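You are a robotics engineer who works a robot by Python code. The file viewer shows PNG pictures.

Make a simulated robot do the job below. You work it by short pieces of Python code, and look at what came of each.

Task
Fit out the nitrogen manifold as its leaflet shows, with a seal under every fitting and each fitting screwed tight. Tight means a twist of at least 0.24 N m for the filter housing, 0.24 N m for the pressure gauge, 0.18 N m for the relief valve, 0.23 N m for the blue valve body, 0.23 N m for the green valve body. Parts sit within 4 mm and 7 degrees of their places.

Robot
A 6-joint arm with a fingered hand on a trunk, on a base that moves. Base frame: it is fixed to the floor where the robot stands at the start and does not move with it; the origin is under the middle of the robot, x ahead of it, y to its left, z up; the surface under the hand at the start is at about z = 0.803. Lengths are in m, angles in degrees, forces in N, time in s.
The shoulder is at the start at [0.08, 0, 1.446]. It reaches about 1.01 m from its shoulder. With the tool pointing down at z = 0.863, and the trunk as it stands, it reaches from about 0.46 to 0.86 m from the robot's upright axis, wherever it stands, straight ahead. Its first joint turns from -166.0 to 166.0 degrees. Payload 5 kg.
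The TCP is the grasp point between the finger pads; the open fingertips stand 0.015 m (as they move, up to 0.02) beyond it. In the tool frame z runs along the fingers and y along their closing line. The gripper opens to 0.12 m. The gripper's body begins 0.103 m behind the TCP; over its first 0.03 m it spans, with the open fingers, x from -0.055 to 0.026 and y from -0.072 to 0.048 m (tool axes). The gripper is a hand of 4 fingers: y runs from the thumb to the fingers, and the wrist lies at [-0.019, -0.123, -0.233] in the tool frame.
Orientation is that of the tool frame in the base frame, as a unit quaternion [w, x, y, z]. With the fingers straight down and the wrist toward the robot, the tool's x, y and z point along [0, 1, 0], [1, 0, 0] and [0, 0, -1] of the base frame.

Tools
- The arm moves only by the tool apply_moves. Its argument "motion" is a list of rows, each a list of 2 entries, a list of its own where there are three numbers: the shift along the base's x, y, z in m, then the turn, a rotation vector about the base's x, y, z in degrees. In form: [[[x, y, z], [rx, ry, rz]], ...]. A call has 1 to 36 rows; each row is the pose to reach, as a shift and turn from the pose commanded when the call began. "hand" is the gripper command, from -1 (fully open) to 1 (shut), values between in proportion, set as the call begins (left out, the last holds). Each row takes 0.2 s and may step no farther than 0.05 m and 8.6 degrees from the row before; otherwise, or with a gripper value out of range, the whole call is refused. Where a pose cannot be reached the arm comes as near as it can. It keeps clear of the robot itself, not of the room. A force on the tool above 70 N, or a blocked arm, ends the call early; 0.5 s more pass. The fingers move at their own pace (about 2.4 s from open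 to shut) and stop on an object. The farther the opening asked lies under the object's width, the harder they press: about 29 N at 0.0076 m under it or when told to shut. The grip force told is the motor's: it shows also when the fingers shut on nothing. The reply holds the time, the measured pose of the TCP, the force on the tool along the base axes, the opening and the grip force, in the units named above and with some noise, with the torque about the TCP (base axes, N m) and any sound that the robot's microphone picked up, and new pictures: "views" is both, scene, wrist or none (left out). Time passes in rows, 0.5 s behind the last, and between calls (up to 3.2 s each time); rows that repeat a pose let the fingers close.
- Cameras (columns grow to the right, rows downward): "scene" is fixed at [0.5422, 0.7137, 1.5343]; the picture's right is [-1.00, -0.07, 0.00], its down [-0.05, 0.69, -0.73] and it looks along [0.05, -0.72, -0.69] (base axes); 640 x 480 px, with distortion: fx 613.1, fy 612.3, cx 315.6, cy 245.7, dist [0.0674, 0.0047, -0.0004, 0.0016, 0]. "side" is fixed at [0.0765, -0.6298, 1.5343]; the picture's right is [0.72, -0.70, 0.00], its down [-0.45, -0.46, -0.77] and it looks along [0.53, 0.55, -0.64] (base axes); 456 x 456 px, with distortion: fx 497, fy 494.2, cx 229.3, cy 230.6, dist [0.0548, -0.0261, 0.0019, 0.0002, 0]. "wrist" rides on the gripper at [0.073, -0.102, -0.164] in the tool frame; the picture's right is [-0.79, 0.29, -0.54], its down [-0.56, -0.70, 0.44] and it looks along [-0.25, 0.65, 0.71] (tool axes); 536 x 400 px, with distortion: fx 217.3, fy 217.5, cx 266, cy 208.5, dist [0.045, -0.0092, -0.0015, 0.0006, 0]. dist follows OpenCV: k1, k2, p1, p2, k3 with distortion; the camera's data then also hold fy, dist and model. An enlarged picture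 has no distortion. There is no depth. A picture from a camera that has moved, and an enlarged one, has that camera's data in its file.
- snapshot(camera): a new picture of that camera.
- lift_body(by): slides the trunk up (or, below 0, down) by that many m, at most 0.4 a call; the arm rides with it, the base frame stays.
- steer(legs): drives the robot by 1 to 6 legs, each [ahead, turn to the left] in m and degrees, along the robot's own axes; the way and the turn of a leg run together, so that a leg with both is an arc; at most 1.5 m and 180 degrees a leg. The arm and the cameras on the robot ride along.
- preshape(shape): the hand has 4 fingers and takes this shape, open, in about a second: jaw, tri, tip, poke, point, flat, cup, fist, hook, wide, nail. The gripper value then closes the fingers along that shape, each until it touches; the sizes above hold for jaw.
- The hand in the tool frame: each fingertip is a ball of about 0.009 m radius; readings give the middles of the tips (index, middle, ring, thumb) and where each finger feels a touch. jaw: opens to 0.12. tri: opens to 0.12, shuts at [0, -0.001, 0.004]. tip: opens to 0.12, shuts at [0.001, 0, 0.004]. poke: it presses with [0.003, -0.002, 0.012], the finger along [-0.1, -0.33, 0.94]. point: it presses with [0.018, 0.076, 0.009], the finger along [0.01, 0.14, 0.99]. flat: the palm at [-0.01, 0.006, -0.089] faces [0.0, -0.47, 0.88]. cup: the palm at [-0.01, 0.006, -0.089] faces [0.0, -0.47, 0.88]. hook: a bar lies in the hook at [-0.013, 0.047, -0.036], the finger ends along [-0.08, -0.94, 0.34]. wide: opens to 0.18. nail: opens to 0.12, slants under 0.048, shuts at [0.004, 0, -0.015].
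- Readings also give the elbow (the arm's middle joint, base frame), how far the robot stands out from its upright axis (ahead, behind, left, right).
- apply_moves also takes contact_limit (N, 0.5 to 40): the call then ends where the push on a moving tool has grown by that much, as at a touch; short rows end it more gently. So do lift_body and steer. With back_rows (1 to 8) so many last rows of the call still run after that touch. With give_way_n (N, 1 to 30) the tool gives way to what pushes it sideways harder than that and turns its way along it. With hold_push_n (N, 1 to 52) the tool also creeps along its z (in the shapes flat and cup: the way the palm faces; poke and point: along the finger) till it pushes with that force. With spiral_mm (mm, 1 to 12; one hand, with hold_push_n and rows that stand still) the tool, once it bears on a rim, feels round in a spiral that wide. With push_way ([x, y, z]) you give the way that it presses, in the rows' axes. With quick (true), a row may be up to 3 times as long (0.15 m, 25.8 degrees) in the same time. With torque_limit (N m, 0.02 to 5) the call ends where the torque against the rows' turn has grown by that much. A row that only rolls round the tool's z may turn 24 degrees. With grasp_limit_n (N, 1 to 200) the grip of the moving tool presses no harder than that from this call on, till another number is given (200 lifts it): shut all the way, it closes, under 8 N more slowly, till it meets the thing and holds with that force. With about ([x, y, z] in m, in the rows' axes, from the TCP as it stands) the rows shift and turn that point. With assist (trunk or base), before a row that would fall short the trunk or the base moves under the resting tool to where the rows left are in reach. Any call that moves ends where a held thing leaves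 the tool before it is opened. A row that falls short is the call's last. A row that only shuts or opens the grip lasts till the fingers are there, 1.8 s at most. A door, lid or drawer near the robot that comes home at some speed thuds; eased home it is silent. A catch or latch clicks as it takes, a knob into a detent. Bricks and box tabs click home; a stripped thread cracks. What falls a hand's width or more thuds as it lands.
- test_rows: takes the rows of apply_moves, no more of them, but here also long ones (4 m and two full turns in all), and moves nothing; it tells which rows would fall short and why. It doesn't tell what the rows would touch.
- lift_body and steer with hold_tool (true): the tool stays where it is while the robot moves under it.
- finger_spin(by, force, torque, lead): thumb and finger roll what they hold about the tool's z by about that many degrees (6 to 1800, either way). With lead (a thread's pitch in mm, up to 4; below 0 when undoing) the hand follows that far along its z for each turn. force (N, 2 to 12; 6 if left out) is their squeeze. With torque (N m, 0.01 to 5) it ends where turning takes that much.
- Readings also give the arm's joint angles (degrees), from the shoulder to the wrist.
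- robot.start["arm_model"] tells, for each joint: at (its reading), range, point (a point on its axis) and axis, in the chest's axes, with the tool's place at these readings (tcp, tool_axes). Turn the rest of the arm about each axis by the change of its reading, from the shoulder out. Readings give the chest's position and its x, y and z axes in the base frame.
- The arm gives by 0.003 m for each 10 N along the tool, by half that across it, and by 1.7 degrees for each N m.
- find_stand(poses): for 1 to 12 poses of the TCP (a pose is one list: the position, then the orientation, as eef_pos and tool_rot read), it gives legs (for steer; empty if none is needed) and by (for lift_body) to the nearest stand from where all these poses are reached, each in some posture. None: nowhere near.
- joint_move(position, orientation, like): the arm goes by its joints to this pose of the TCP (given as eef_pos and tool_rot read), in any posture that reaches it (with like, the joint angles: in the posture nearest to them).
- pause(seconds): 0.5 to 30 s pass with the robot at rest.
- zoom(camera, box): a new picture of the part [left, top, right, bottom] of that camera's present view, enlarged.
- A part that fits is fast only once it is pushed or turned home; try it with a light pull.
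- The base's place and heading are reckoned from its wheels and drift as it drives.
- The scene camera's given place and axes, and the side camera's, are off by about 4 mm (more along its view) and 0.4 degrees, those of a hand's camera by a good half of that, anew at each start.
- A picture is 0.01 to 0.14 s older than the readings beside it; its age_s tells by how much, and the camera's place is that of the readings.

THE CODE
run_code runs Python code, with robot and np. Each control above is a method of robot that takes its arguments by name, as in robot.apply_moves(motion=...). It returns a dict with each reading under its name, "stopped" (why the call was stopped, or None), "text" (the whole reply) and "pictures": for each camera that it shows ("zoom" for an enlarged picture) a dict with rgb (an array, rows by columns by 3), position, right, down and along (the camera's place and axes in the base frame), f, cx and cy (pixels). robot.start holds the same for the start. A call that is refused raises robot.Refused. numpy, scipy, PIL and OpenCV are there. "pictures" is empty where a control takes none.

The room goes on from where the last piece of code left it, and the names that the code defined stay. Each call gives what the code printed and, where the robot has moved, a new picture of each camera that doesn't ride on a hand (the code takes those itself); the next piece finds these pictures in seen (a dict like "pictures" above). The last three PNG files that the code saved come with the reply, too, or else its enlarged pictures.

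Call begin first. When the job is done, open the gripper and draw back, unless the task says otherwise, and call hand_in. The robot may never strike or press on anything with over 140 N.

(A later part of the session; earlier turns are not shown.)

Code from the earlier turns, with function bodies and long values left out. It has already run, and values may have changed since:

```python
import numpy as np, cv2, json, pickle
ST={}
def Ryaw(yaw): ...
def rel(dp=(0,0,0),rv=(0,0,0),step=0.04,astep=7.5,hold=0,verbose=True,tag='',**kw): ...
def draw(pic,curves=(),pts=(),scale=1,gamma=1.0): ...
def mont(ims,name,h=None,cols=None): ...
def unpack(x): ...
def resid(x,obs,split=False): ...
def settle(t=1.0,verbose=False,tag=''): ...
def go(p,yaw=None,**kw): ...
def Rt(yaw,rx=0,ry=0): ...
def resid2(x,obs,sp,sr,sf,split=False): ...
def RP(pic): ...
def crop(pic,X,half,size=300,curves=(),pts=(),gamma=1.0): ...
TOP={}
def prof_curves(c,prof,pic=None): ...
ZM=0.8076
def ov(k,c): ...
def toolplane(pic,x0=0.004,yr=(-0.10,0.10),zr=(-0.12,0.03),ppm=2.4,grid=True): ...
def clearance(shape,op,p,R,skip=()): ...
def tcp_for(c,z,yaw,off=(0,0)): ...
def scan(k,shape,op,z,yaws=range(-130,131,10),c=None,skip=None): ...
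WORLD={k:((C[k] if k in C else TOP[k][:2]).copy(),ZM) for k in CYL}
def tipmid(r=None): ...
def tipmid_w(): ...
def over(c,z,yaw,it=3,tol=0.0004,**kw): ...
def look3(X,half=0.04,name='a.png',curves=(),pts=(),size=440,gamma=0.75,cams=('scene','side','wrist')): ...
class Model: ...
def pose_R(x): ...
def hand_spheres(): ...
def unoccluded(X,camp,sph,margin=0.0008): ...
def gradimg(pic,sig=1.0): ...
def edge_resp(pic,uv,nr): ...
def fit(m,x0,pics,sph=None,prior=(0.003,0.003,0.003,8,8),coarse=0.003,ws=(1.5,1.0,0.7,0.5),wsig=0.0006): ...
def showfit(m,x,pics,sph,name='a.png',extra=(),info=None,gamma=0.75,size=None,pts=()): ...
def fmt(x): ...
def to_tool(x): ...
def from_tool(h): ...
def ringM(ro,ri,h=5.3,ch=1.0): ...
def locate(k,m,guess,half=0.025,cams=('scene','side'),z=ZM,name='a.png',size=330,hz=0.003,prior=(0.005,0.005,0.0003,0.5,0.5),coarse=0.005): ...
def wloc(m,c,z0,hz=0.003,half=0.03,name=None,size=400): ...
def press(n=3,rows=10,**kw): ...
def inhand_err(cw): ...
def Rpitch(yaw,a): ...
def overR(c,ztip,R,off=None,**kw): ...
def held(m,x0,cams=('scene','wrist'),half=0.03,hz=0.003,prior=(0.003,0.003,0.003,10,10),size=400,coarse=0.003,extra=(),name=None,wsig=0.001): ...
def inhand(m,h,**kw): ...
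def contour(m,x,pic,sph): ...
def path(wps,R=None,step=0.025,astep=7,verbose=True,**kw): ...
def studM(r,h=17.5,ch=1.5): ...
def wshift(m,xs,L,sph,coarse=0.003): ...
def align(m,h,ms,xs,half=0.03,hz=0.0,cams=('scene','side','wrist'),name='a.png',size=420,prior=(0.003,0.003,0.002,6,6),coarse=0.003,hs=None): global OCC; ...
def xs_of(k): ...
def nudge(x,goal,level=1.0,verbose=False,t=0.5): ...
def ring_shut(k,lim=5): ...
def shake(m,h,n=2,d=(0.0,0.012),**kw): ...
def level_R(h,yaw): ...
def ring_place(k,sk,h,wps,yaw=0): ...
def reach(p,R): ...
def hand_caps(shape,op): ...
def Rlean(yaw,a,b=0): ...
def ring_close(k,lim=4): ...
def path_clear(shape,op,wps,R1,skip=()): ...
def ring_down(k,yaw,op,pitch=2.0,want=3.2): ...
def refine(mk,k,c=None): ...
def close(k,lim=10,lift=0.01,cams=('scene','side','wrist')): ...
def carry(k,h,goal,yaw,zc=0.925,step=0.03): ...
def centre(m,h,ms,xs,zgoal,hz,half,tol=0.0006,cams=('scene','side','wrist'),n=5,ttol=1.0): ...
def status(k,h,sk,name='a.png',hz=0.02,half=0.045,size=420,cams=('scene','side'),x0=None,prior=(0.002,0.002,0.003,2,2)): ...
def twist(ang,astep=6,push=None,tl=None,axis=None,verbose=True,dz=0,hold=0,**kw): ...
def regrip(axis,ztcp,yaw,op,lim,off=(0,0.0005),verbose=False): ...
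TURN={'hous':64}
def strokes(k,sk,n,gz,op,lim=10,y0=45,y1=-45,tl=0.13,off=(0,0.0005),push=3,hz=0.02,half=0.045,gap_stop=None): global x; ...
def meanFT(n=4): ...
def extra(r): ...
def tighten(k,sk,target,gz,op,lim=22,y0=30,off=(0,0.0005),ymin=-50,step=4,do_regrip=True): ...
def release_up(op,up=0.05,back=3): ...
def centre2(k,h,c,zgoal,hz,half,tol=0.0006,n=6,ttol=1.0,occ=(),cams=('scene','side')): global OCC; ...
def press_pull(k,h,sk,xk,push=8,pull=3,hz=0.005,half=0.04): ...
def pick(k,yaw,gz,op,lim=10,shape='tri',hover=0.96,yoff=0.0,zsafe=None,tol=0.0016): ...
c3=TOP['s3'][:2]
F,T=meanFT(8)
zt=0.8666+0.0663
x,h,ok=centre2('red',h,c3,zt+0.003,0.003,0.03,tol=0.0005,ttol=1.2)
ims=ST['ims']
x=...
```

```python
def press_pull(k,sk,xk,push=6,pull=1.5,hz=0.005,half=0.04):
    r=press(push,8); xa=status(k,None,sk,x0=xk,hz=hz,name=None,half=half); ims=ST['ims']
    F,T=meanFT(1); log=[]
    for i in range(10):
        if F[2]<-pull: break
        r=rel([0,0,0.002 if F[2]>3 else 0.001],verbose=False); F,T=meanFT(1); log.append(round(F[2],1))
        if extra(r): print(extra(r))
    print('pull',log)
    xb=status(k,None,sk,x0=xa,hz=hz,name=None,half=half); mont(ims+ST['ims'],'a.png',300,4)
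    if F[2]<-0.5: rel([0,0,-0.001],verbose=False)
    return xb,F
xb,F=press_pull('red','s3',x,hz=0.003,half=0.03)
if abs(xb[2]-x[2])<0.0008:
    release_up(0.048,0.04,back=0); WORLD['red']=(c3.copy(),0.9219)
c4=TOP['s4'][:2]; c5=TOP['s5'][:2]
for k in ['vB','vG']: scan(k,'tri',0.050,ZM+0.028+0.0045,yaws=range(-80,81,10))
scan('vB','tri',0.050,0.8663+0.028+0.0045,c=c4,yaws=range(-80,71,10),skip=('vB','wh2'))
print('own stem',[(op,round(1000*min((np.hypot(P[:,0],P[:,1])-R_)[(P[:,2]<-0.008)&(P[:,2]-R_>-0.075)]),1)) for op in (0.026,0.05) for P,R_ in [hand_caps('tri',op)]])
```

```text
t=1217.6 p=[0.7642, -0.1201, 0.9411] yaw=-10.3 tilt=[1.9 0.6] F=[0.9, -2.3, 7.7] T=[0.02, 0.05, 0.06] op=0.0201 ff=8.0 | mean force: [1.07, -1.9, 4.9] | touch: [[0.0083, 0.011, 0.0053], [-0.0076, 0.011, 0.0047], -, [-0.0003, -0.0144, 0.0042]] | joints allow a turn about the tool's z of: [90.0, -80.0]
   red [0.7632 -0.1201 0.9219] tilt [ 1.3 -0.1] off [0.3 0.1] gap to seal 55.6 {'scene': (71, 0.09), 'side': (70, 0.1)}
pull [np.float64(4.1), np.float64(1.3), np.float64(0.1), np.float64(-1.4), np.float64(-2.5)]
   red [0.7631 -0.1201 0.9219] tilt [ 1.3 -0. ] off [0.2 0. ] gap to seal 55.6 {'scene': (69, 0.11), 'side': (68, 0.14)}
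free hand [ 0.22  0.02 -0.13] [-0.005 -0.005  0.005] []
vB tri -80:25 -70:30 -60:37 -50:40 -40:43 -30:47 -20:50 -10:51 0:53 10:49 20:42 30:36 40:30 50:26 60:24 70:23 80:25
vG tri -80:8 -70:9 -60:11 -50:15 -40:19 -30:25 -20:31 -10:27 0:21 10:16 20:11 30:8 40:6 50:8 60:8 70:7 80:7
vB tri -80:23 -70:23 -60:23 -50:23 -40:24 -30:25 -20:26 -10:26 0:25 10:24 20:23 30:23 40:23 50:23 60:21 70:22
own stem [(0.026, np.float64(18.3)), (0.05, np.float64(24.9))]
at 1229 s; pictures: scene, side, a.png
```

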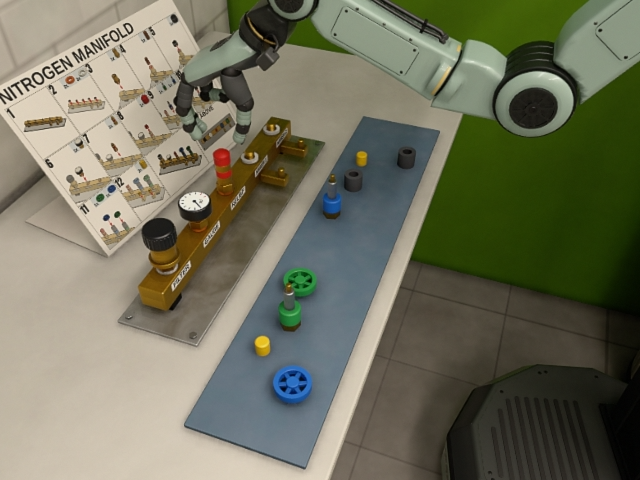

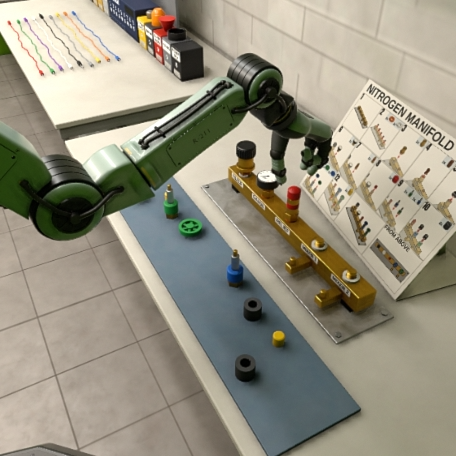

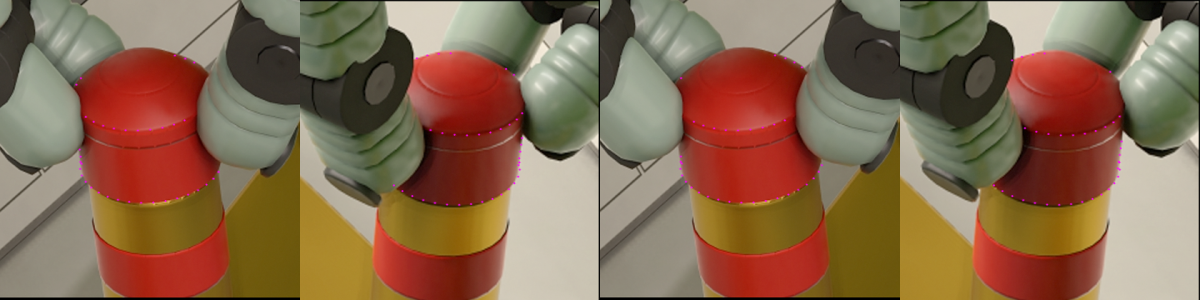

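```python
pick('vB',-10,0.028,0.052,lim=10,hover=0.98,yoff=0.0)
h=close('vB',10)
```

```text
wrist sees it off by [0.6 1.4] (321, 0.1)
  wrist sees it off by [-0.3  0.2] (261, 0.11)
  part in tool [-1.  -0.8  4.2]
 t=1242.2 p=[0.5793, -0.1333, 0.8397] yaw=-10.2 tilt=[-0.3  0.2] F=[-0.2, 0.2, 0.4] T=[-0.05, -0.01, -0.01] op=0.0239 ff=6.4 | mean force: [-0.07, 0.14, 0.05] | touch: [[0.0071, 0.014, 0.0054], [-0.0083, 0.0146, 0.0048], -, [0.0001, -0.0159, 0.0029]] | joints allow a turn about the tool's z of: [130.0, -160.0]
   [[0.0117, 0.0189, 0.006], [-0.0116, 0.0203, 0.0049], [-0.0332, -0.0069, -0.0762], [0.0001, -0.0241, 0.0023]]
  held [0.5778 -0.1340 0.8078] tilt [0.4 0.3] {'scene': (267, 0.06), 'side': (160, 0.11), 'wrist': (200, 0.12), 'wsh': [-0.1, 0.0]} tool [-1.1 -1.1 31.9] [-0.3  0.1]
 t=1244.0 p=[0.5802, -0.1337, 0.8494] yaw=-10.3 tilt=[-0.3  0.4] F=[-0.1, 0.6, -2.3] T=[-0.01, 0.03, 0.01] op=0.0224 ff=10.1 | mean force: [-0.06, -0.12, -2.18] | touch: [[0.0078, 0.014, 0.0055], [-0.0093, 0.015, 0.0053], -, [0.0015, -0.0162, 0.0041]]
  held [0.5780 -0.1343 0.8173] tilt [-0.2  0.8] {'scene': (259, 0.1), 'side': (167, 0.05), 'wrist': (200, 0.11), 'wsh': [-0.3, -0.3]} tool [-1.1 -1.9 32.1] [0.6 0.4]
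at 1244 s; pictures: scene, side, a.png
```

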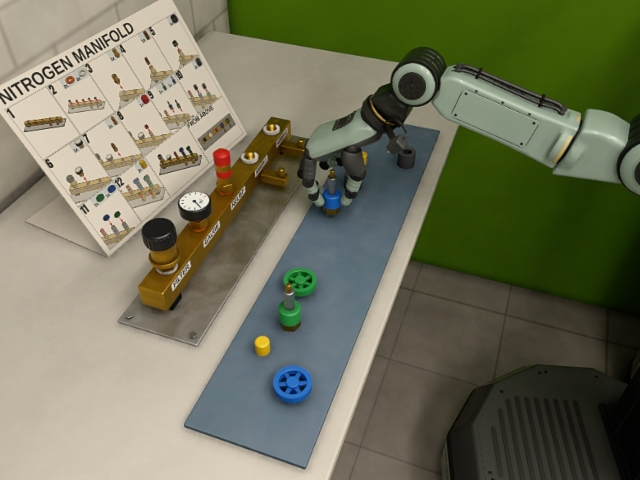

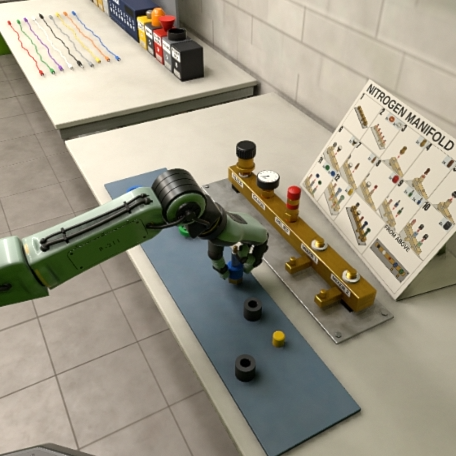

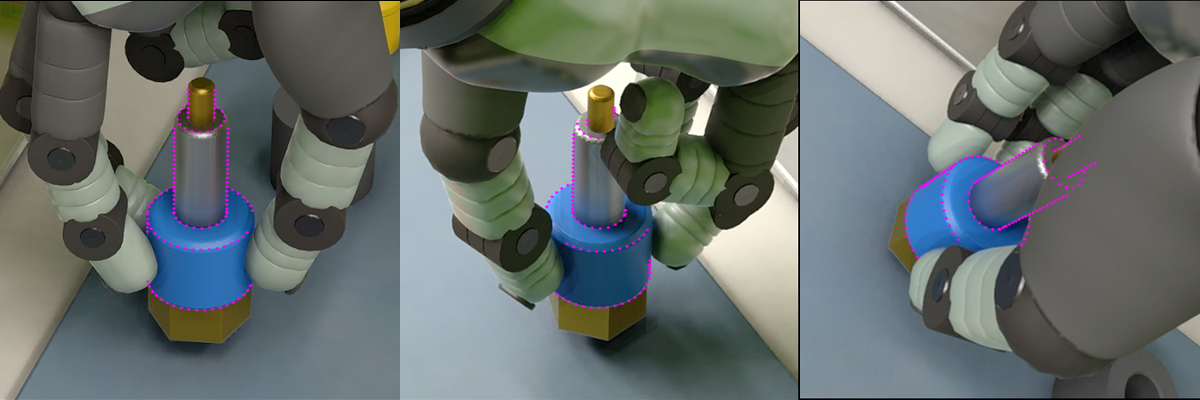

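```python
carry('vB',h,np.r_[c4,0.887],-12,zc=0.915)
x,h,ok=centre2('vB',h,c4,0.883,0.035,0.058,tol=0.0006,ttol=0.8); ims=ST['ims']
if ok:
    r=rel([0,0,-0.018],step=0.002,contact_limit=4); r=settle(0.5,True)
    x=status('vB',h,'s4',hz=0.035,half=0.058,name=None); mont(ims+ST['ims'],'a.png',360,4)
print(reach([c4[0],c4[1],0.90],Ryaw(35)),reach([c4[0],c4[1],0.90],Ryaw(-65)))
```

```text
t=1250.7 p=[0.736, -0.2149, 0.9181] yaw=-12.0 tilt=[0.8 0.6] F=[0.1, -0.7, -2.0] T=[-0.01, -0.02, 0.01] op=0.0223 ff=10.3 | mean force: [-0.09, -0.04, -1.89] | touch: [[0.0082, 0.0136, 0.0057], [-0.0085, 0.0146, 0.0054], -, [0.0006, -0.0157, 0.0041]]
  part [0.7363 -0.2162 0.8863] tilt [ 0. -0.] off [0.9 0.7] {'scene': (265, 0.1), 'side': (220, 0.09)}
  part [0.7356 -0.2163 0.8833] tilt [ 0.1 -0.1] off [0.2 0.5] {'scene': (262, 0.08), 'side': (235, 0.09)}
 t=1254.0 p=[0.7372, -0.2146, 0.9027] yaw=-12.0 tilt=[0.8 0.6] F=[0.5, 0.1, -0.6] T=[0.02, -0.03, -0.01] op=0.022 ff=10.2 | touch: [[0.0081, 0.0148, 0.005], [-0.0091, 0.0137, 0.0049], -, [0.0012, -0.0162, 0.004]] | joints allow a turn about the tool's z of: [90.0, -60.0] | stopped in row 9: the force on the tool changed by as much as was asked; the commanded pose now lies on the row's line, as far along as the tool got
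 t=1254.5 p=[0.7372, -0.2146, 0.9026] yaw=-12.0 tilt=[0.8 0.6] F=[-0.2, -0.2, 0.4] T=[-0.05, 0.01, -0.01] op=0.022 ff=10.2 | mean force: [0.0, 0.02, -0.17] | touch: [[0.0081, 0.0141, 0.0036], [-0.0088, 0.0135, 0.0047], -, [0.0006, -0.0169, 0.0044]]
   vB [0.7356 -0.2167 0.8704] tilt [-0.3  0.2] off [0.2 0.1] gap to seal 4.1 {'scene': (265, 0.07), 'side': (235, 0.13)}
every row is in reach
 every row is in reach
at 1255 s; pictures: scene, side, a.png
```

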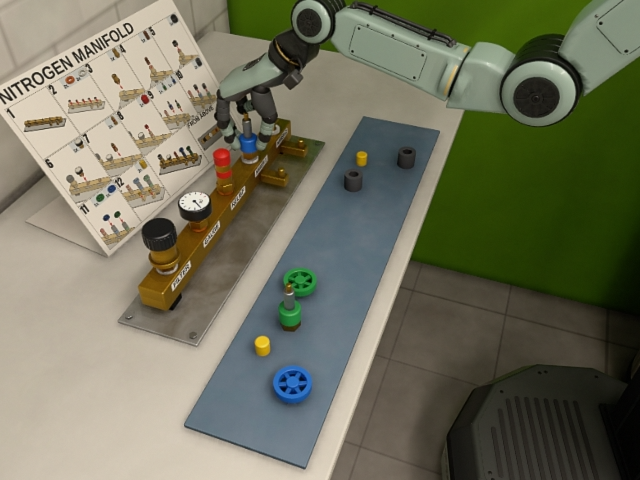

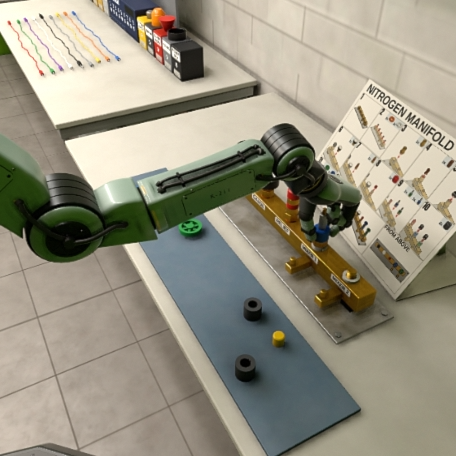

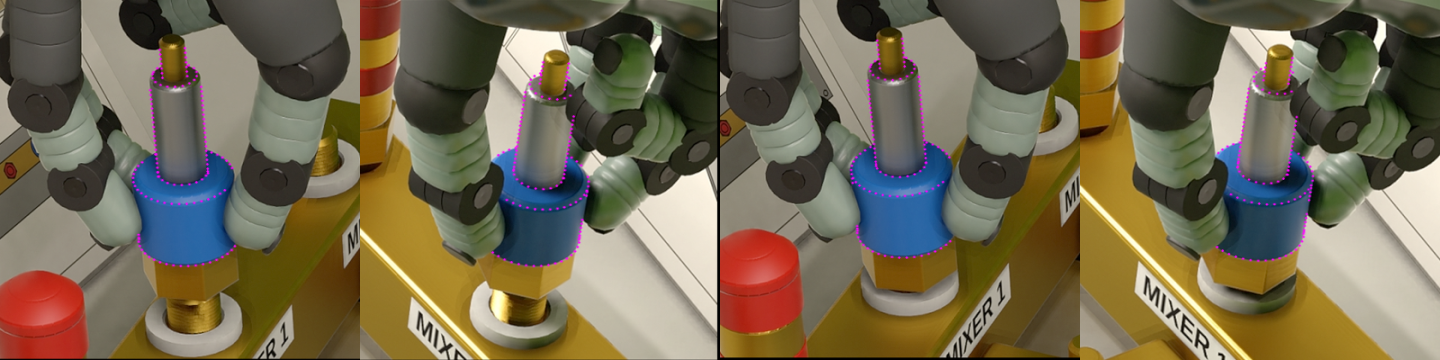

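```python
r=twist(-45,push=3,tl=0.13); TURN['vB']=45
x=status('vB',None,'s4',x0=x,hz=0.035,half=0.058)
if not r['stopped']: strokes('vB','s4',13,0.028,0.048,y0=35,y1=-60,off=(0,-0.001),hz=0.035,half=0.058,tl=0.13)
```

```text
t=1256.5 p=[0.7374, -0.2148, 0.9022] yaw=-56.9 tilt=[ 0.9 -0.2] F=[1.9, -2.1, 0.6] T=[0.04, 0.03, 0.05] op=0.0227 ff=10.5 | touch: [[0.0095, 0.014, 0.0043], [-0.0089, 0.0139, 0.0041], -, [0.0004, -0.0159, 0.0034]] | joints allow a turn about the tool's z of: [50.0, -110.0]
   vB [0.7356 -0.2160 0.8699] tilt [0.2 0.2] off [0.2 0.8] gap to seal 3.6 {'scene': (138, 0.14), 'side': (135, 0.06)}
turned 95 total 140 F0=[0.27, 0.11, 0.25] F=[2.6, 0.6, 2.2] T=[0.0, 0.02, 0.0] op=0.0249 ff=9.7  []
   vB [0.7355 -0.2160 0.8695] tilt [0.2 0.2] off [0.2 0.9] gap to seal 3.2 {'scene': (122, 0.07), 'side': (124, 0.07)}
turned 94 total 234 F0=[0.88, 0.77, 0.22] F=[3.9, 1.9, 1.8] T=[-0.02, 0.0, 0.06] op=0.0213 ff=9.9  []
   vB [0.7354 -0.2160 0.8692] tilt [0.2 0.3] off [0.  0.8] gap to seal 2.9 {'scene': (131, 0.1), 'side': (129, 0.08)}
turned 95 total 329 F0=[0.71, 0.51, 0.01] F=[-1.5, 1.7, 4.8] T=[0.02, -0.05, 0.06] op=0.0237 ff=9.8  []
   vB [0.7355 -0.2163 0.8688] tilt [0.  0.3] off [0.1 0.6] gap to seal 2.5 {'scene': (125, 0.1), 'side': (115, 0.07)}
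turned 95 total 424 F0=[0.65, 0.3, 0.29] F=[3.1, 2.3, 3.6] T=[0.06, 0.01, 0.02] op=0.0248 ff=9.8  []
   vB [0.7355 -0.2160 0.8684] tilt [0.2 0.3] off [0.1 0.8] gap to seal 2.1 {'scene': (127, 0.08), 'side': (120, 0.08)}
turned 95 total 519 F0=[0.13, 0.18, 0.16] F=[2.2, 4.0, 3.7] T=[0.05, -0.03, 0.04] op=0.0251 ff=9.5  []
   vB [0.7354 -0.2161 0.8681] tilt [0.1 0.4] off [0.  0.7] gap to seal 1.8 {'scene': (122, 0.08), 'side': (128, 0.07)}
turned 95 total 614 F0=[0.52, -0.02, 0.08] F=[-0.1, 0.0, 3.6] T=[-0.06, -0.01, 0.03] op=0.0235 ff=9.8  []
   vB [0.7355 -0.2161 0.8676] tilt [0.2 0.3] off [0.1 0.8] gap to seal 1.3 {'scene': (121, 0.08), 'side': (137, 0.07)}
turned 95 total 709 F0=[0.49, 0.51, 0.21] F=[2.9, 3.3, 2.6] T=[0.05, -0.02, 0.04] op=0.0257 ff=10.0  []
   vB [0.7355 -0.2162 0.8674] tilt [0.1 0.4] off [0.1 0.7] gap to seal 1.1 {'scene': (131, 0.08), 'side': (132, 0.07)}
turned 95 total 804 F0=[0.26, 0.13, 0.06] F=[2.3, 0.7, 2.4] T=[-0.01, -0.01, -0.01] op=0.0256 ff=10.5  []
   vB [0.7354 -0.2162 0.8669] tilt [0.1 0.4] off [0.1 0.7] gap to seal 0.6 {'scene': (125, 0.09), 'side': (118, 0.08)}
turned 95 total 899 F0=[-0.09, 0.08, 0.02] F=[-1.7, 0.1, 4.5] T=[-0.01, 0.02, -0.02] op=0.0249 ff=10.0  []
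   vB [0.7354 -0.2160 0.8666] tilt [0.2 0.3] off [0.1 0.8] gap to seal 0.3 {'scene': (124, 0.08), 'side': (125, 0.07)}
turned 95 total 994 F0=[0.18, 0.02, 0.08] F=[-3.6, -0.7, 3.4] T=[0.05, 0.01, 0.07] op=0.0228 ff=9.6  []
   vB [0.7354 -0.2162 0.8663] tilt [0.  0.4] off [0.  0.7] gap to seal 0.0 {'scene': (129, 0.09), 'side': (118, 0.08)}
turned 77 total 1071 F0=[-0.71, -0.32, 0.17] F=[-3.2, -0.1, 1.6] T=[0.01, 0.06, 0.14] op=0.0248 ff=10.3 stopped in row 14: the torque grew by the amount asked; the commanded pose is now the measured one []
   vB [0.7358 -0.2170 0.8663] tilt [-0.5  0.1] off [ 0.4 -0.1] gap to seal 0.0 {'scene': (241, 0.07), 'side': (127, 0.13)}
at 1386 s; pictures: scene, side, a.png
```

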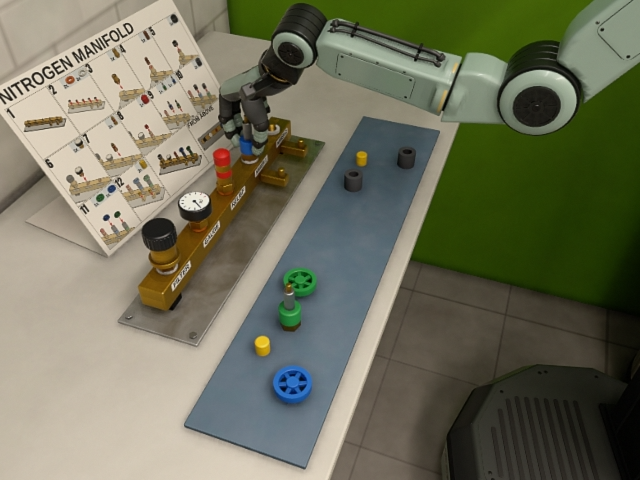

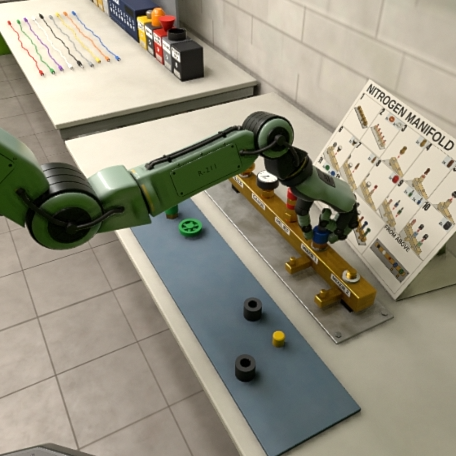

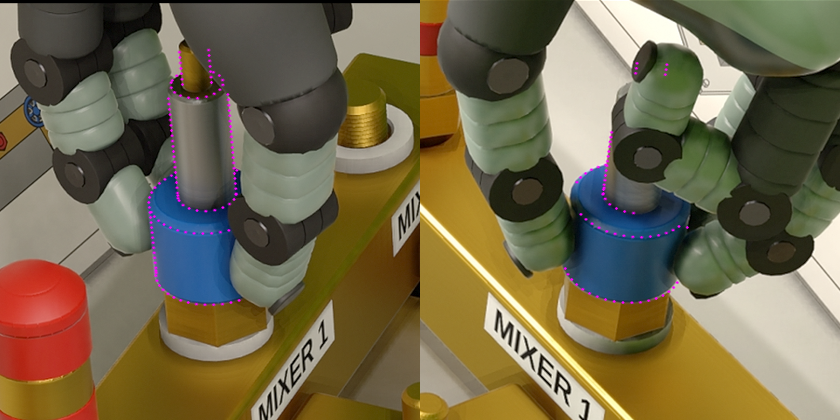

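```python
ims=[draw(p,gamma=0.75) for p in ST['L'].values()]
print(tighten('vB','s4',0.30,0.027,0.048,lim=22,y0=20,off=(0,-0.001)))
F,T=meanFT(8); print(F.round(1),T.round(3),ST['r'].get('touch'))
x=status('vB',None,'s4',x0=x,hz=0.035,half=0.058,name=None); mont(ims+[draw(p,gamma=0.75) for p in ST['L'].values()],'a.png',360,4)
```

```text
start [-2.1  0.6  0.1] [ 0.03  -0.003  0.023] 22.2 0.0221
  4.0 deg T=0.110 about axis 0.113 F=[-3.   1.3 -0.2] ff=21.8 op=0.0217 
  7.7 deg T=0.170 about axis 0.177 F=[-3.1  3.5  0.2] ff=21.8 op=0.0213 
  11.9 deg T=0.195 about axis 0.198 F=[-1.2  2.5  0.2] ff=21.8 op=0.0223 
  15.7 deg T=0.240 about axis 0.243 F=[-1.1  2.5  0.1] ff=22.1 op=0.0224 
  17.9 deg T=0.247 about axis 0.250 F=[-1.3  1.1  0. ] ff=21.5 op=0.0224 
  19.7 deg T=0.280 about axis 0.284 F=[-0.9  2.6 -0.1] ff=22.4 op=0.0223 
  21.8 deg T=0.273 about axis 0.275 F=[-0.3  1.6 -0.2] ff=21.9 op=0.0223 
  23.8 deg T=0.260 about axis 0.263 F=[-1.1  2.2  0. ] ff=21.6 op=0.0218 
  25.5 deg T=0.290 about axis 0.294 F=[-1.1  2.5 -1.7] ff=21.9 op=0.0217 
  27.6 deg T=0.300 about axis 0.304 F=[-1.   3.  -1.6] ff=22.4 op=0.0221 
True
[-1.   2.9 -1.5] [ 0.024 -0.021  0.314] [[0.0084, 0.0146, 0.0049], [-0.0088, 0.0145, 0.0045], None, [-0.0005, -0.0162, 0.0028]]
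   vB [0.7356 -0.2168 0.8664] tilt [-0.3  0.2] off [0.2 0.1] gap to seal 0.1 {'scene': (265, 0.07), 'side': (242, 0.13)}
at 1423 s; pictures: scene, side, a.png
```

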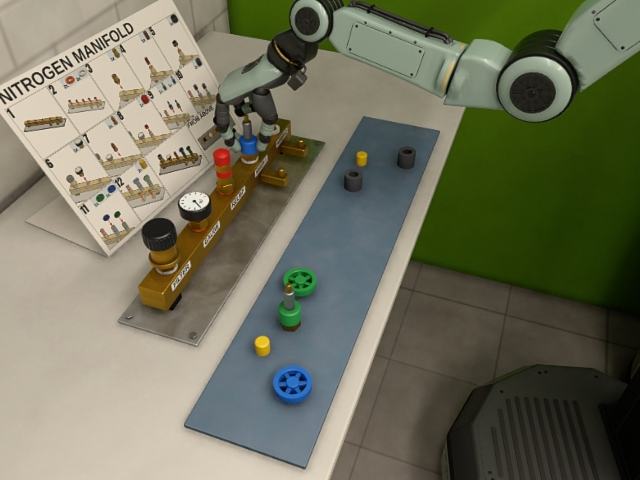

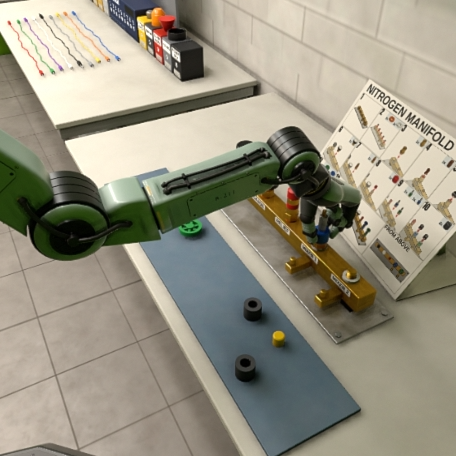

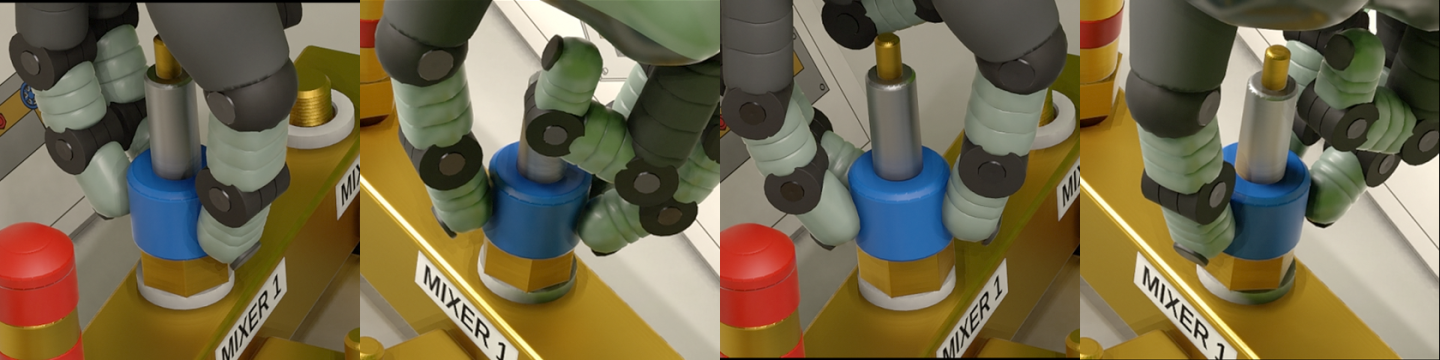

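```python
release_up(0.052,0.095,back=6)
WORLD['vB']=(c4.copy(),0.8664)
scan('vG','tri',0.050,0.8663+0.028+0.0045,c=c5,yaws=range(-80,71,10),skip=('vG','wh3'))
pick('vG',-18,0.028,0.052,lim=10,hover=0.99,yoff=0.0)
h=close('vG',10)
```

```text
free hand [-0.09 -0.01  0.21] [ 0.     0.01  -0.028] []
vG tri -80:23 -70:23 -60:23 -50:23 -40:24 -30:25 -20:26 -10:26 0:25 10:24 20:23 30:23 40:23 50:23 60:23 70:23
  wrist sees it off by [ 1.1 -0.4] (322, 0.1)
  wrist sees it off by [ 0.1 -0.2] (266, 0.1)
  part in tool [-0.7 -1.7  4.7]
  wrist sees it off by [0.4 0.2] (272, 0.1)
  part in tool [1.9 0.6 4.5]
  wrist sees it off by [-0.3  0.4] (269, 0.1)
  part in tool [ 0.5 -0.3  5. ]
 t=1447.1 p=[0.6267, 0.1259, 0.8409] yaw=-18.0 tilt=[0.3 0. ] F=[0.0, -0.4, 0.7] T=[0.0, 0.02, 0.01] op=0.0256 ff=9.0 | mean force: [0.03, -0.04, 0.2] | touch: [[0.007, 0.015, 0.0055], [-0.0085, 0.0141, 0.0038], -, [0.0015, -0.0155, 0.0031]] | joints allow a turn about the tool's z of: [110.0, -150.0]
   [[0.0109, 0.0215, 0.0055], [-0.012, 0.0214, 0.0034], [-0.033, -0.0048, -0.0782], [0.0001, -0.0238, 0.0035]]
  held [0.6258 0.1254 0.8080] tilt [0.3 0.1] {'scene': (276, 0.05), 'side': (158, 0.04), 'wrist': (209, 0.1), 'wsh': [0.4, -0.5]} tool [-0.9 -0.9 32.9] [-0.1  0.4]
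 t=1448.9 p=[0.6261, 0.1252, 0.851] yaw=-18.0 tilt=[0.3 0. ] F=[-0.8, -0.8, -2.3] T=[0.02, 0.0, 0.01] op=0.0239 ff=10.1 | mean force: [-0.1, 0.3, -2.03] | touch: [[0.0068, 0.0147, 0.0048], [-0.0094, 0.0145, 0.0045], -, [0.0011, -0.0146, 0.0042]]
  held [0.6255 0.1242 0.8183] tilt [-1.3  1.8] {'scene': (277, 0.06), 'side': (154, 0.05), 'wrist': (221, 0.1), 'wsh': [0.3, 0.2]} tool [-1.2 -0.4 32.7] [1.9 1.5]
at 1449 s; pictures: scene, side, a.png
```

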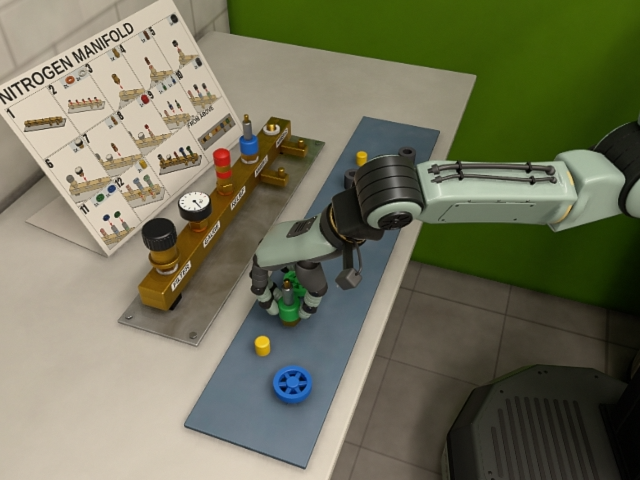

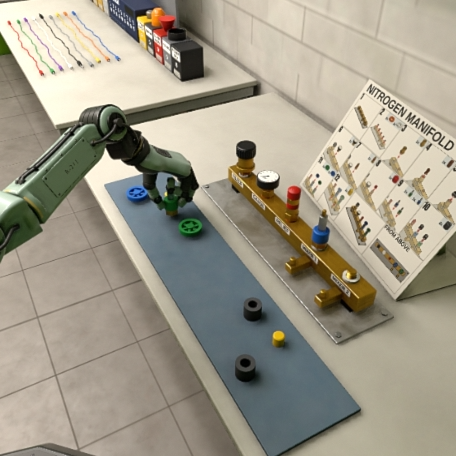

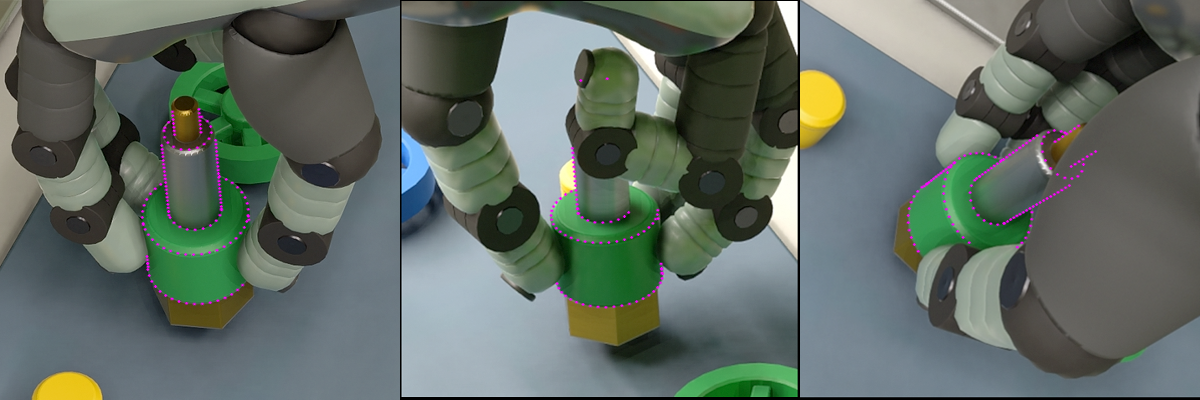

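```python
def carry(k,h,goal,yaw,zc=0.925,step=0.03,via=(),skip=()):
    Rh=level_R(h,yaw); x=from_tool(h); sh=ST['r']['shape']; op=2*ST['r']['fingertips'][0][1]-0.018
    path([ST['p']+[0,0,zc-x[2]]],None,step=0.02,verbose=False)
    wps=[np.r_[v,zc]-Rh@h[0] for v in via]+[np.r_[goal[:2],zc]-Rh@h[0]]
    cl=path_clear(sh,op,wps,Rh,(k,)+tuple(skip)); print('clearance',cl)
    if cl[0]<0.008: raise RuntimeError('too near')
    path(wps,Rh,step=step,verbose=False)
    path([np.array(goal)-Rh@h[0]],Rh,step=0.015)
carry('vG',h,np.r_[c5,0.887],-12,zc=0.91,via=[(0.60,-0.1),(0.60,-0.29)])
x,h,ok=centre2('vG',h,c5,0.883,0.035,0.058,tol=0.0006,ttol=0.8); ims=ST['ims']
if ok:
    r=rel([0,0,-0.018],step=0.002,contact_limit=4); r=settle(0.5,True)
    x=status('vG',h,'s5',hz=0.035,half=0.058,name=None); mont(ims+ST['ims'],'a.png',360,4)
print(reach([c5[0],c5[1],0.90],Ryaw(30)),reach([c5[0],c5[1],0.90],Ryaw(-65)))
```

```text
clearance (0.06217013418516227, 'wh3', np.float64(0.95))
 t=1458.2 p=[0.7069, -0.312, 0.9181] yaw=-12.2 tilt=[1.9 1.4] F=[-0.5, 0.8, -2.3] T=[-0.02, 0.02, 0.04] op=0.0255 ff=10.3 | mean force: [-0.27, -0.23, -1.87] | touch: [[0.0082, 0.0144, 0.0041], [-0.0086, 0.0148, 0.0048], -, [0.0011, -0.0163, 0.0033]]
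  part [0.7083 -0.3128 0.8867] tilt [ 0.4 -1.1] off [0.4 0.2] {'scene': (276, 0.1), 'side': (211, 0.12)}
  part [0.7078 -0.3122 0.8833] tilt [ 0.5 -0.1] off [-0.2  0.8] {'scene': (272, 0.09), 'side': (220, 0.13)}
  part [0.7076 -0.3120 0.8833] tilt [ 0.6 -0.1] off [-0.4  1. ] {'scene': (273, 0.09), 'side': (226, 0.12)}
  part [0.7080 -0.3132 0.8824] tilt [ 0.6 -0.1] off [ 0.  -0.2] {'scene': (271, 0.09), 'side': (224, 0.11)}
 t=1463.3 p=[0.7088, -0.3131, 0.9021] yaw=-12.2 tilt=[0.9 1.3] F=[0.2, -0.3, -0.5] T=[0.01, 0.01, -0.03] op=0.0253 ff=9.8 | touch: [[0.0075, 0.0138, 0.0043], [-0.0099, 0.015, 0.0038], -, [0.001, -0.016, 0.0029]] | joints allow a turn about the tool's z of: [100.0, -50.0] | stopped in row 9: the force on the tool changed by as much as was asked; the commanded pose now lies on the row's line, as far along as the tool got
 t=1463.8 p=[0.7088, -0.3131, 0.9021] yaw=-12.2 tilt=[0.9 1.2] F=[-0.2, -0.1, 0.2] T=[-0.01, 0.0, -0.04] op=0.0253 ff=10.2 | mean force: [-0.41, 0.42, 0.07] | touch: [[0.0078, 0.0136, 0.0034], [-0.0077, 0.0137, 0.0035], -, [0.0009, -0.0158, 0.0041]]
   vG [0.7082 -0.3130 0.8706] tilt [-0.4  0.2] off [0.2 0. ] gap to seal 4.3 {'scene': (269, 0.07), 'side': (205, 0.14)}
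every row is in reach
 every row is in reach
at 1464 s; pictures: scene, side, a.png
```

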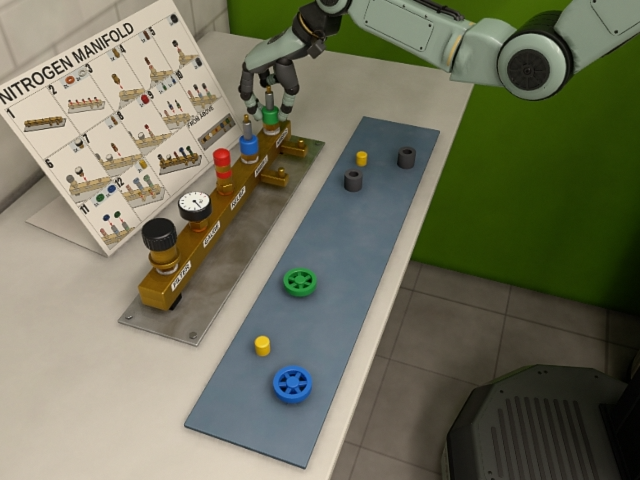

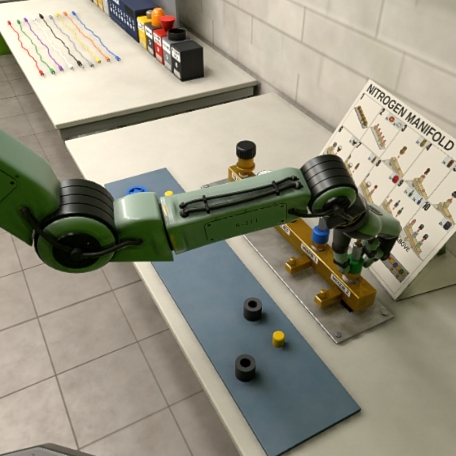

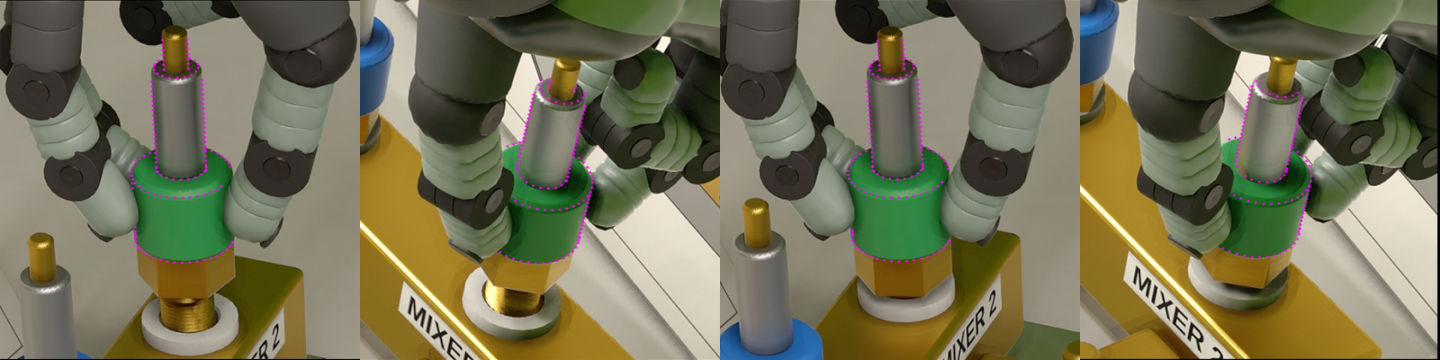

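```python
r=twist(-45,push=3,tl=0.13); TURN['vG']=45
x=status('vG',None,'s5',x0=x,hz=0.035,half=0.058)
if not r['stopped']: strokes('vG','s5',13,0.028,0.048,y0=28,y1=-62,off=(0,-0.0007),hz=0.035,half=0.058,tl=0.13)
```

```text
t=1465.8 p=[0.7092, -0.313, 0.9018] yaw=-56.9 tilt=[1.6 0.6] F=[-0.9, 0.6, 1.6] T=[-0.04, 0.01, 0.01] op=0.0256 ff=9.5 | touch: [[0.0083, 0.0132, 0.0036], [-0.0088, 0.0141, 0.0048], -, [0.0011, -0.016, 0.003]] | joints allow a turn about the tool's z of: [50.0, -90.0]
   vG [0.7085 -0.3125 0.8699] tilt [ 0.1 -0.1] off [0.5 0.5] gap to seal 3.6 {'scene': (161, 0.13), 'side': (114, 0.08)}
turned 90 total 135 F0=[0.15, 0.16, -0.01] F=[1.7, 2.6, 2.8] T=[0.04, -0.05, 0.0] op=0.0278 ff=9.7  []
   vG [0.7086 -0.3122 0.8694] tilt [ 0.4 -0.2] off [0.6 0.9] gap to seal 3.1 {'scene': (118, 0.08), 'side': (129, 0.07)}
turned 90 total 225 F0=[-0.05, 0.12, 0.12] F=[-2.2, 1.3, 3.8] T=[0.05, 0.04, 0.02] op=0.0256 ff=10.6  []
   vG [0.7085 -0.3121 0.8691] tilt [ 0.6 -0.1] off [0.5 0.9] gap to seal 2.8 {'scene': (131, 0.08), 'side': (119, 0.08)}
turned 89 total 314 F0=[-0.22, -0.28, -0.02] F=[0.6, 1.9, 1.5] T=[0.04, 0.05, 0.04] op=0.027 ff=10.0  []
   vG [0.7085 -0.3122 0.8688] tilt [ 0.3 -0.2] off [0.6 0.8] gap to seal 2.5 {'scene': (120, 0.08), 'side': (125, 0.07)}
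turned 90 total 404 F0=[0.05, 0.05, 0.01] F=[3.6, -1.6, 2.7] T=[0.01, -0.03, -0.03] op=0.0237 ff=9.9  []
   vG [0.7085 -0.3121 0.8683] tilt [ 0.7 -0.1] off [0.5 1. ] gap to seal 2.0 {'scene': (118, 0.08), 'side': (115, 0.1)}
turned 90 total 494 F0=[-0.21, 0.24, 0.28] F=[-1.2, -1.1, 3.7] T=[0.03, 0.03, 0.0] op=0.022 ff=10.2  []
   vG [0.7086 -0.3125 0.8680] tilt [ 0.1 -0.2] off [0.6 0.5] gap to seal 1.7 {'scene': (119, 0.07), 'side': (120, 0.08)}
turned 90 total 583 F0=[0.24, 0.49, 0.35] F=[0.5, 0.1, 2.8] T=[-0.02, -0.06, 0.05] op=0.0254 ff=9.8  []
   vG [0.7086 -0.3122 0.8676] tilt [ 0.5 -0.2] off [0.6 0.8] gap to seal 1.3 {'scene': (120, 0.08), 'side': (130, 0.07)}
turned 89 total 673 F0=[0.31, 0.54, 0.37] F=[-3.6, 0.4, 3.0] T=[0.03, -0.01, 0.02] op=0.0235 ff=10.0  []
   vG [0.7086 -0.3123 0.8674] tilt [ 0.4 -0.1] off [0.6 0.7] gap to seal 1.1 {'scene': (134, 0.08), 'side': (117, 0.07)}
turned 90 total 762 F0=[0.2, -0.05, 0.03] F=[-1.7, -0.4, 2.9] T=[-0.01, -0.01, 0.04] op=0.0224 ff=9.8  []
   vG [0.7085 -0.3123 0.8670] tilt [ 0.6 -0.1] off [0.5 0.7] gap to seal 0.7 {'scene': (123, 0.07), 'side': (115, 0.11)}
turned 90 total 852 F0=[0.26, 0.22, 0.1] F=[1.0, -1.4, 3.3] T=[-0.01, -0.04, 0.06] op=0.0237 ff=10.3  []
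   vG [0.7085 -0.3122 0.8667] tilt [ 0.6 -0.1] off [0.5 0.9] gap to seal 0.4 {'scene': (116, 0.07), 'side': (121, 0.06)}
turned 90 total 942 F0=[0.99, 0.48, 0.2] F=[1.6, -1.7, 2.2] T=[-0.02, -0.05, 0.04] op=0.025 ff=10.1  []
   vG [0.7085 -0.3122 0.8662] tilt [ 0.8 -0. ] off [0.5 0.8] gap to seal -0.1 {'scene': (124, 0.07), 'side': (127, 0.13)}
turned 90 total 1031 F0=[0.75, 0.45, 0.15] F=[-0.4, 0.2, 3.2] T=[0.02, 0.04, 0.06] op=0.0272 ff=10.4  []
   vG [0.7086 -0.3121 0.8660] tilt [ 0.7 -0.1] off [0.6 0.9] gap to seal -0.3 {'scene': (124, 0.08), 'side': (116, 0.11)}
turned 44 total 1076 F0=[0.36, 0.13, 0.26] F=[1.3, -0.2, 1.3] T=[0.02, -0.01, 0.1] op=0.0229 ff=10.0 stopped in row 8: the torque grew by the amount asked; the commanded pose is now the measured one []
   vG [0.7082 -0.3131 0.8664] tilt [-0.4  0.2] off [ 0.2 -0.1] gap to seal 0.1 {'scene': (253, 0.07), 'side': (206, 0.14)}
at 1603 s; pictures: scene, side, a.png
```

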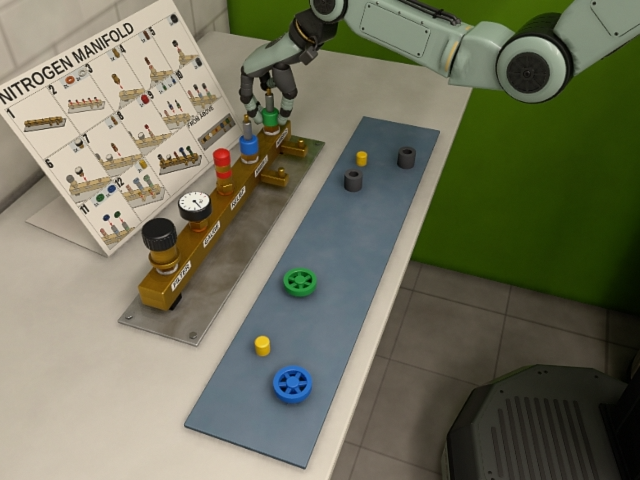

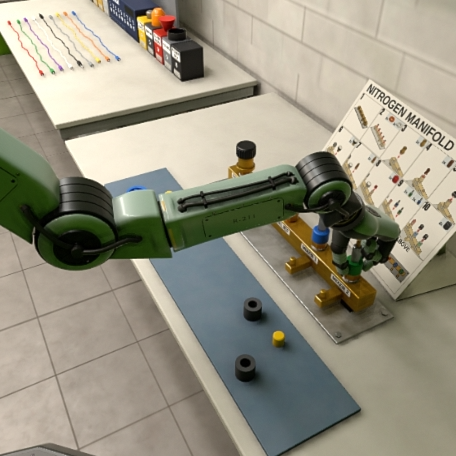

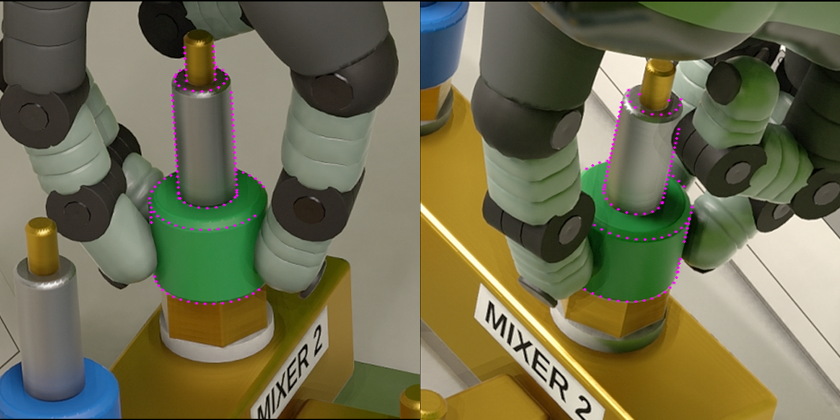

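```python
ims=[draw(p,gamma=0.75) for p in ST['L'].values()]
print(tighten('vG','s5',0.30,0.027,0.048,lim=22,y0=15,off=(0,-0.0007)))
F,T=meanFT(8); print(F.round(1),T.round(3),ST['r'].get('touch'))
x=status('vG',None,'s5',x0=x,hz=0.035,half=0.058,name=None); mont(ims+[draw(p,gamma=0.75) for p in ST['L'].values()],'a.png',360,4)
```

```text
start [-0.6  0.   0.1] [ 0.003 -0.003 -0.05 ] 15.1 0.0215
  3.8 deg T=0.030 about axis 0.028 F=[ 0.1 -1.8  0.2] ff=16.3 op=0.0215 
  7.3 deg T=0.175 about axis 0.175 F=[-0.2  0.1 -0.3] ff=22.1 op=0.0215 
  11.3 deg T=0.185 about axis 0.185 F=[ 2.1  0.2 -0.3] ff=22.1 op=0.0215 
  15.3 deg T=0.230 about axis 0.230 F=[0.4 0.  0.2] ff=22.5 op=0.0212 
  17.5 deg T=0.237 about axis 0.237 F=[-0.7  0.2  0.1] ff=22.1 op=0.0212 
  19.1 deg T=0.273 about axis 0.271 F=[-0.5 -0.3 -0.1] ff=22.0 op=0.0213 
  21.2 deg T=0.268 about axis 0.267 F=[-0.7  0.   0.1] ff=22.5 op=0.0213 
  23.1 deg T=0.315 about axis 0.310 F=[-0.6 -2.4 -0. ] ff=21.8 op=0.0213 
True
[-0.4 -2.5  0. ] [-0.008 -0.001  0.294] [[0.0087, 0.0132, 0.0048], [-0.0088, 0.0121, 0.0036], None, [0.0004, -0.0163, 0.0026]]
   vG [0.7081 -0.3131 0.8663] tilt [-0.3  0.2] off [ 0.1 -0.1] gap to seal 0.0 {'scene': (265, 0.07), 'side': (216, 0.14)}
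at 1633 s; pictures: scene, side, a.png
```

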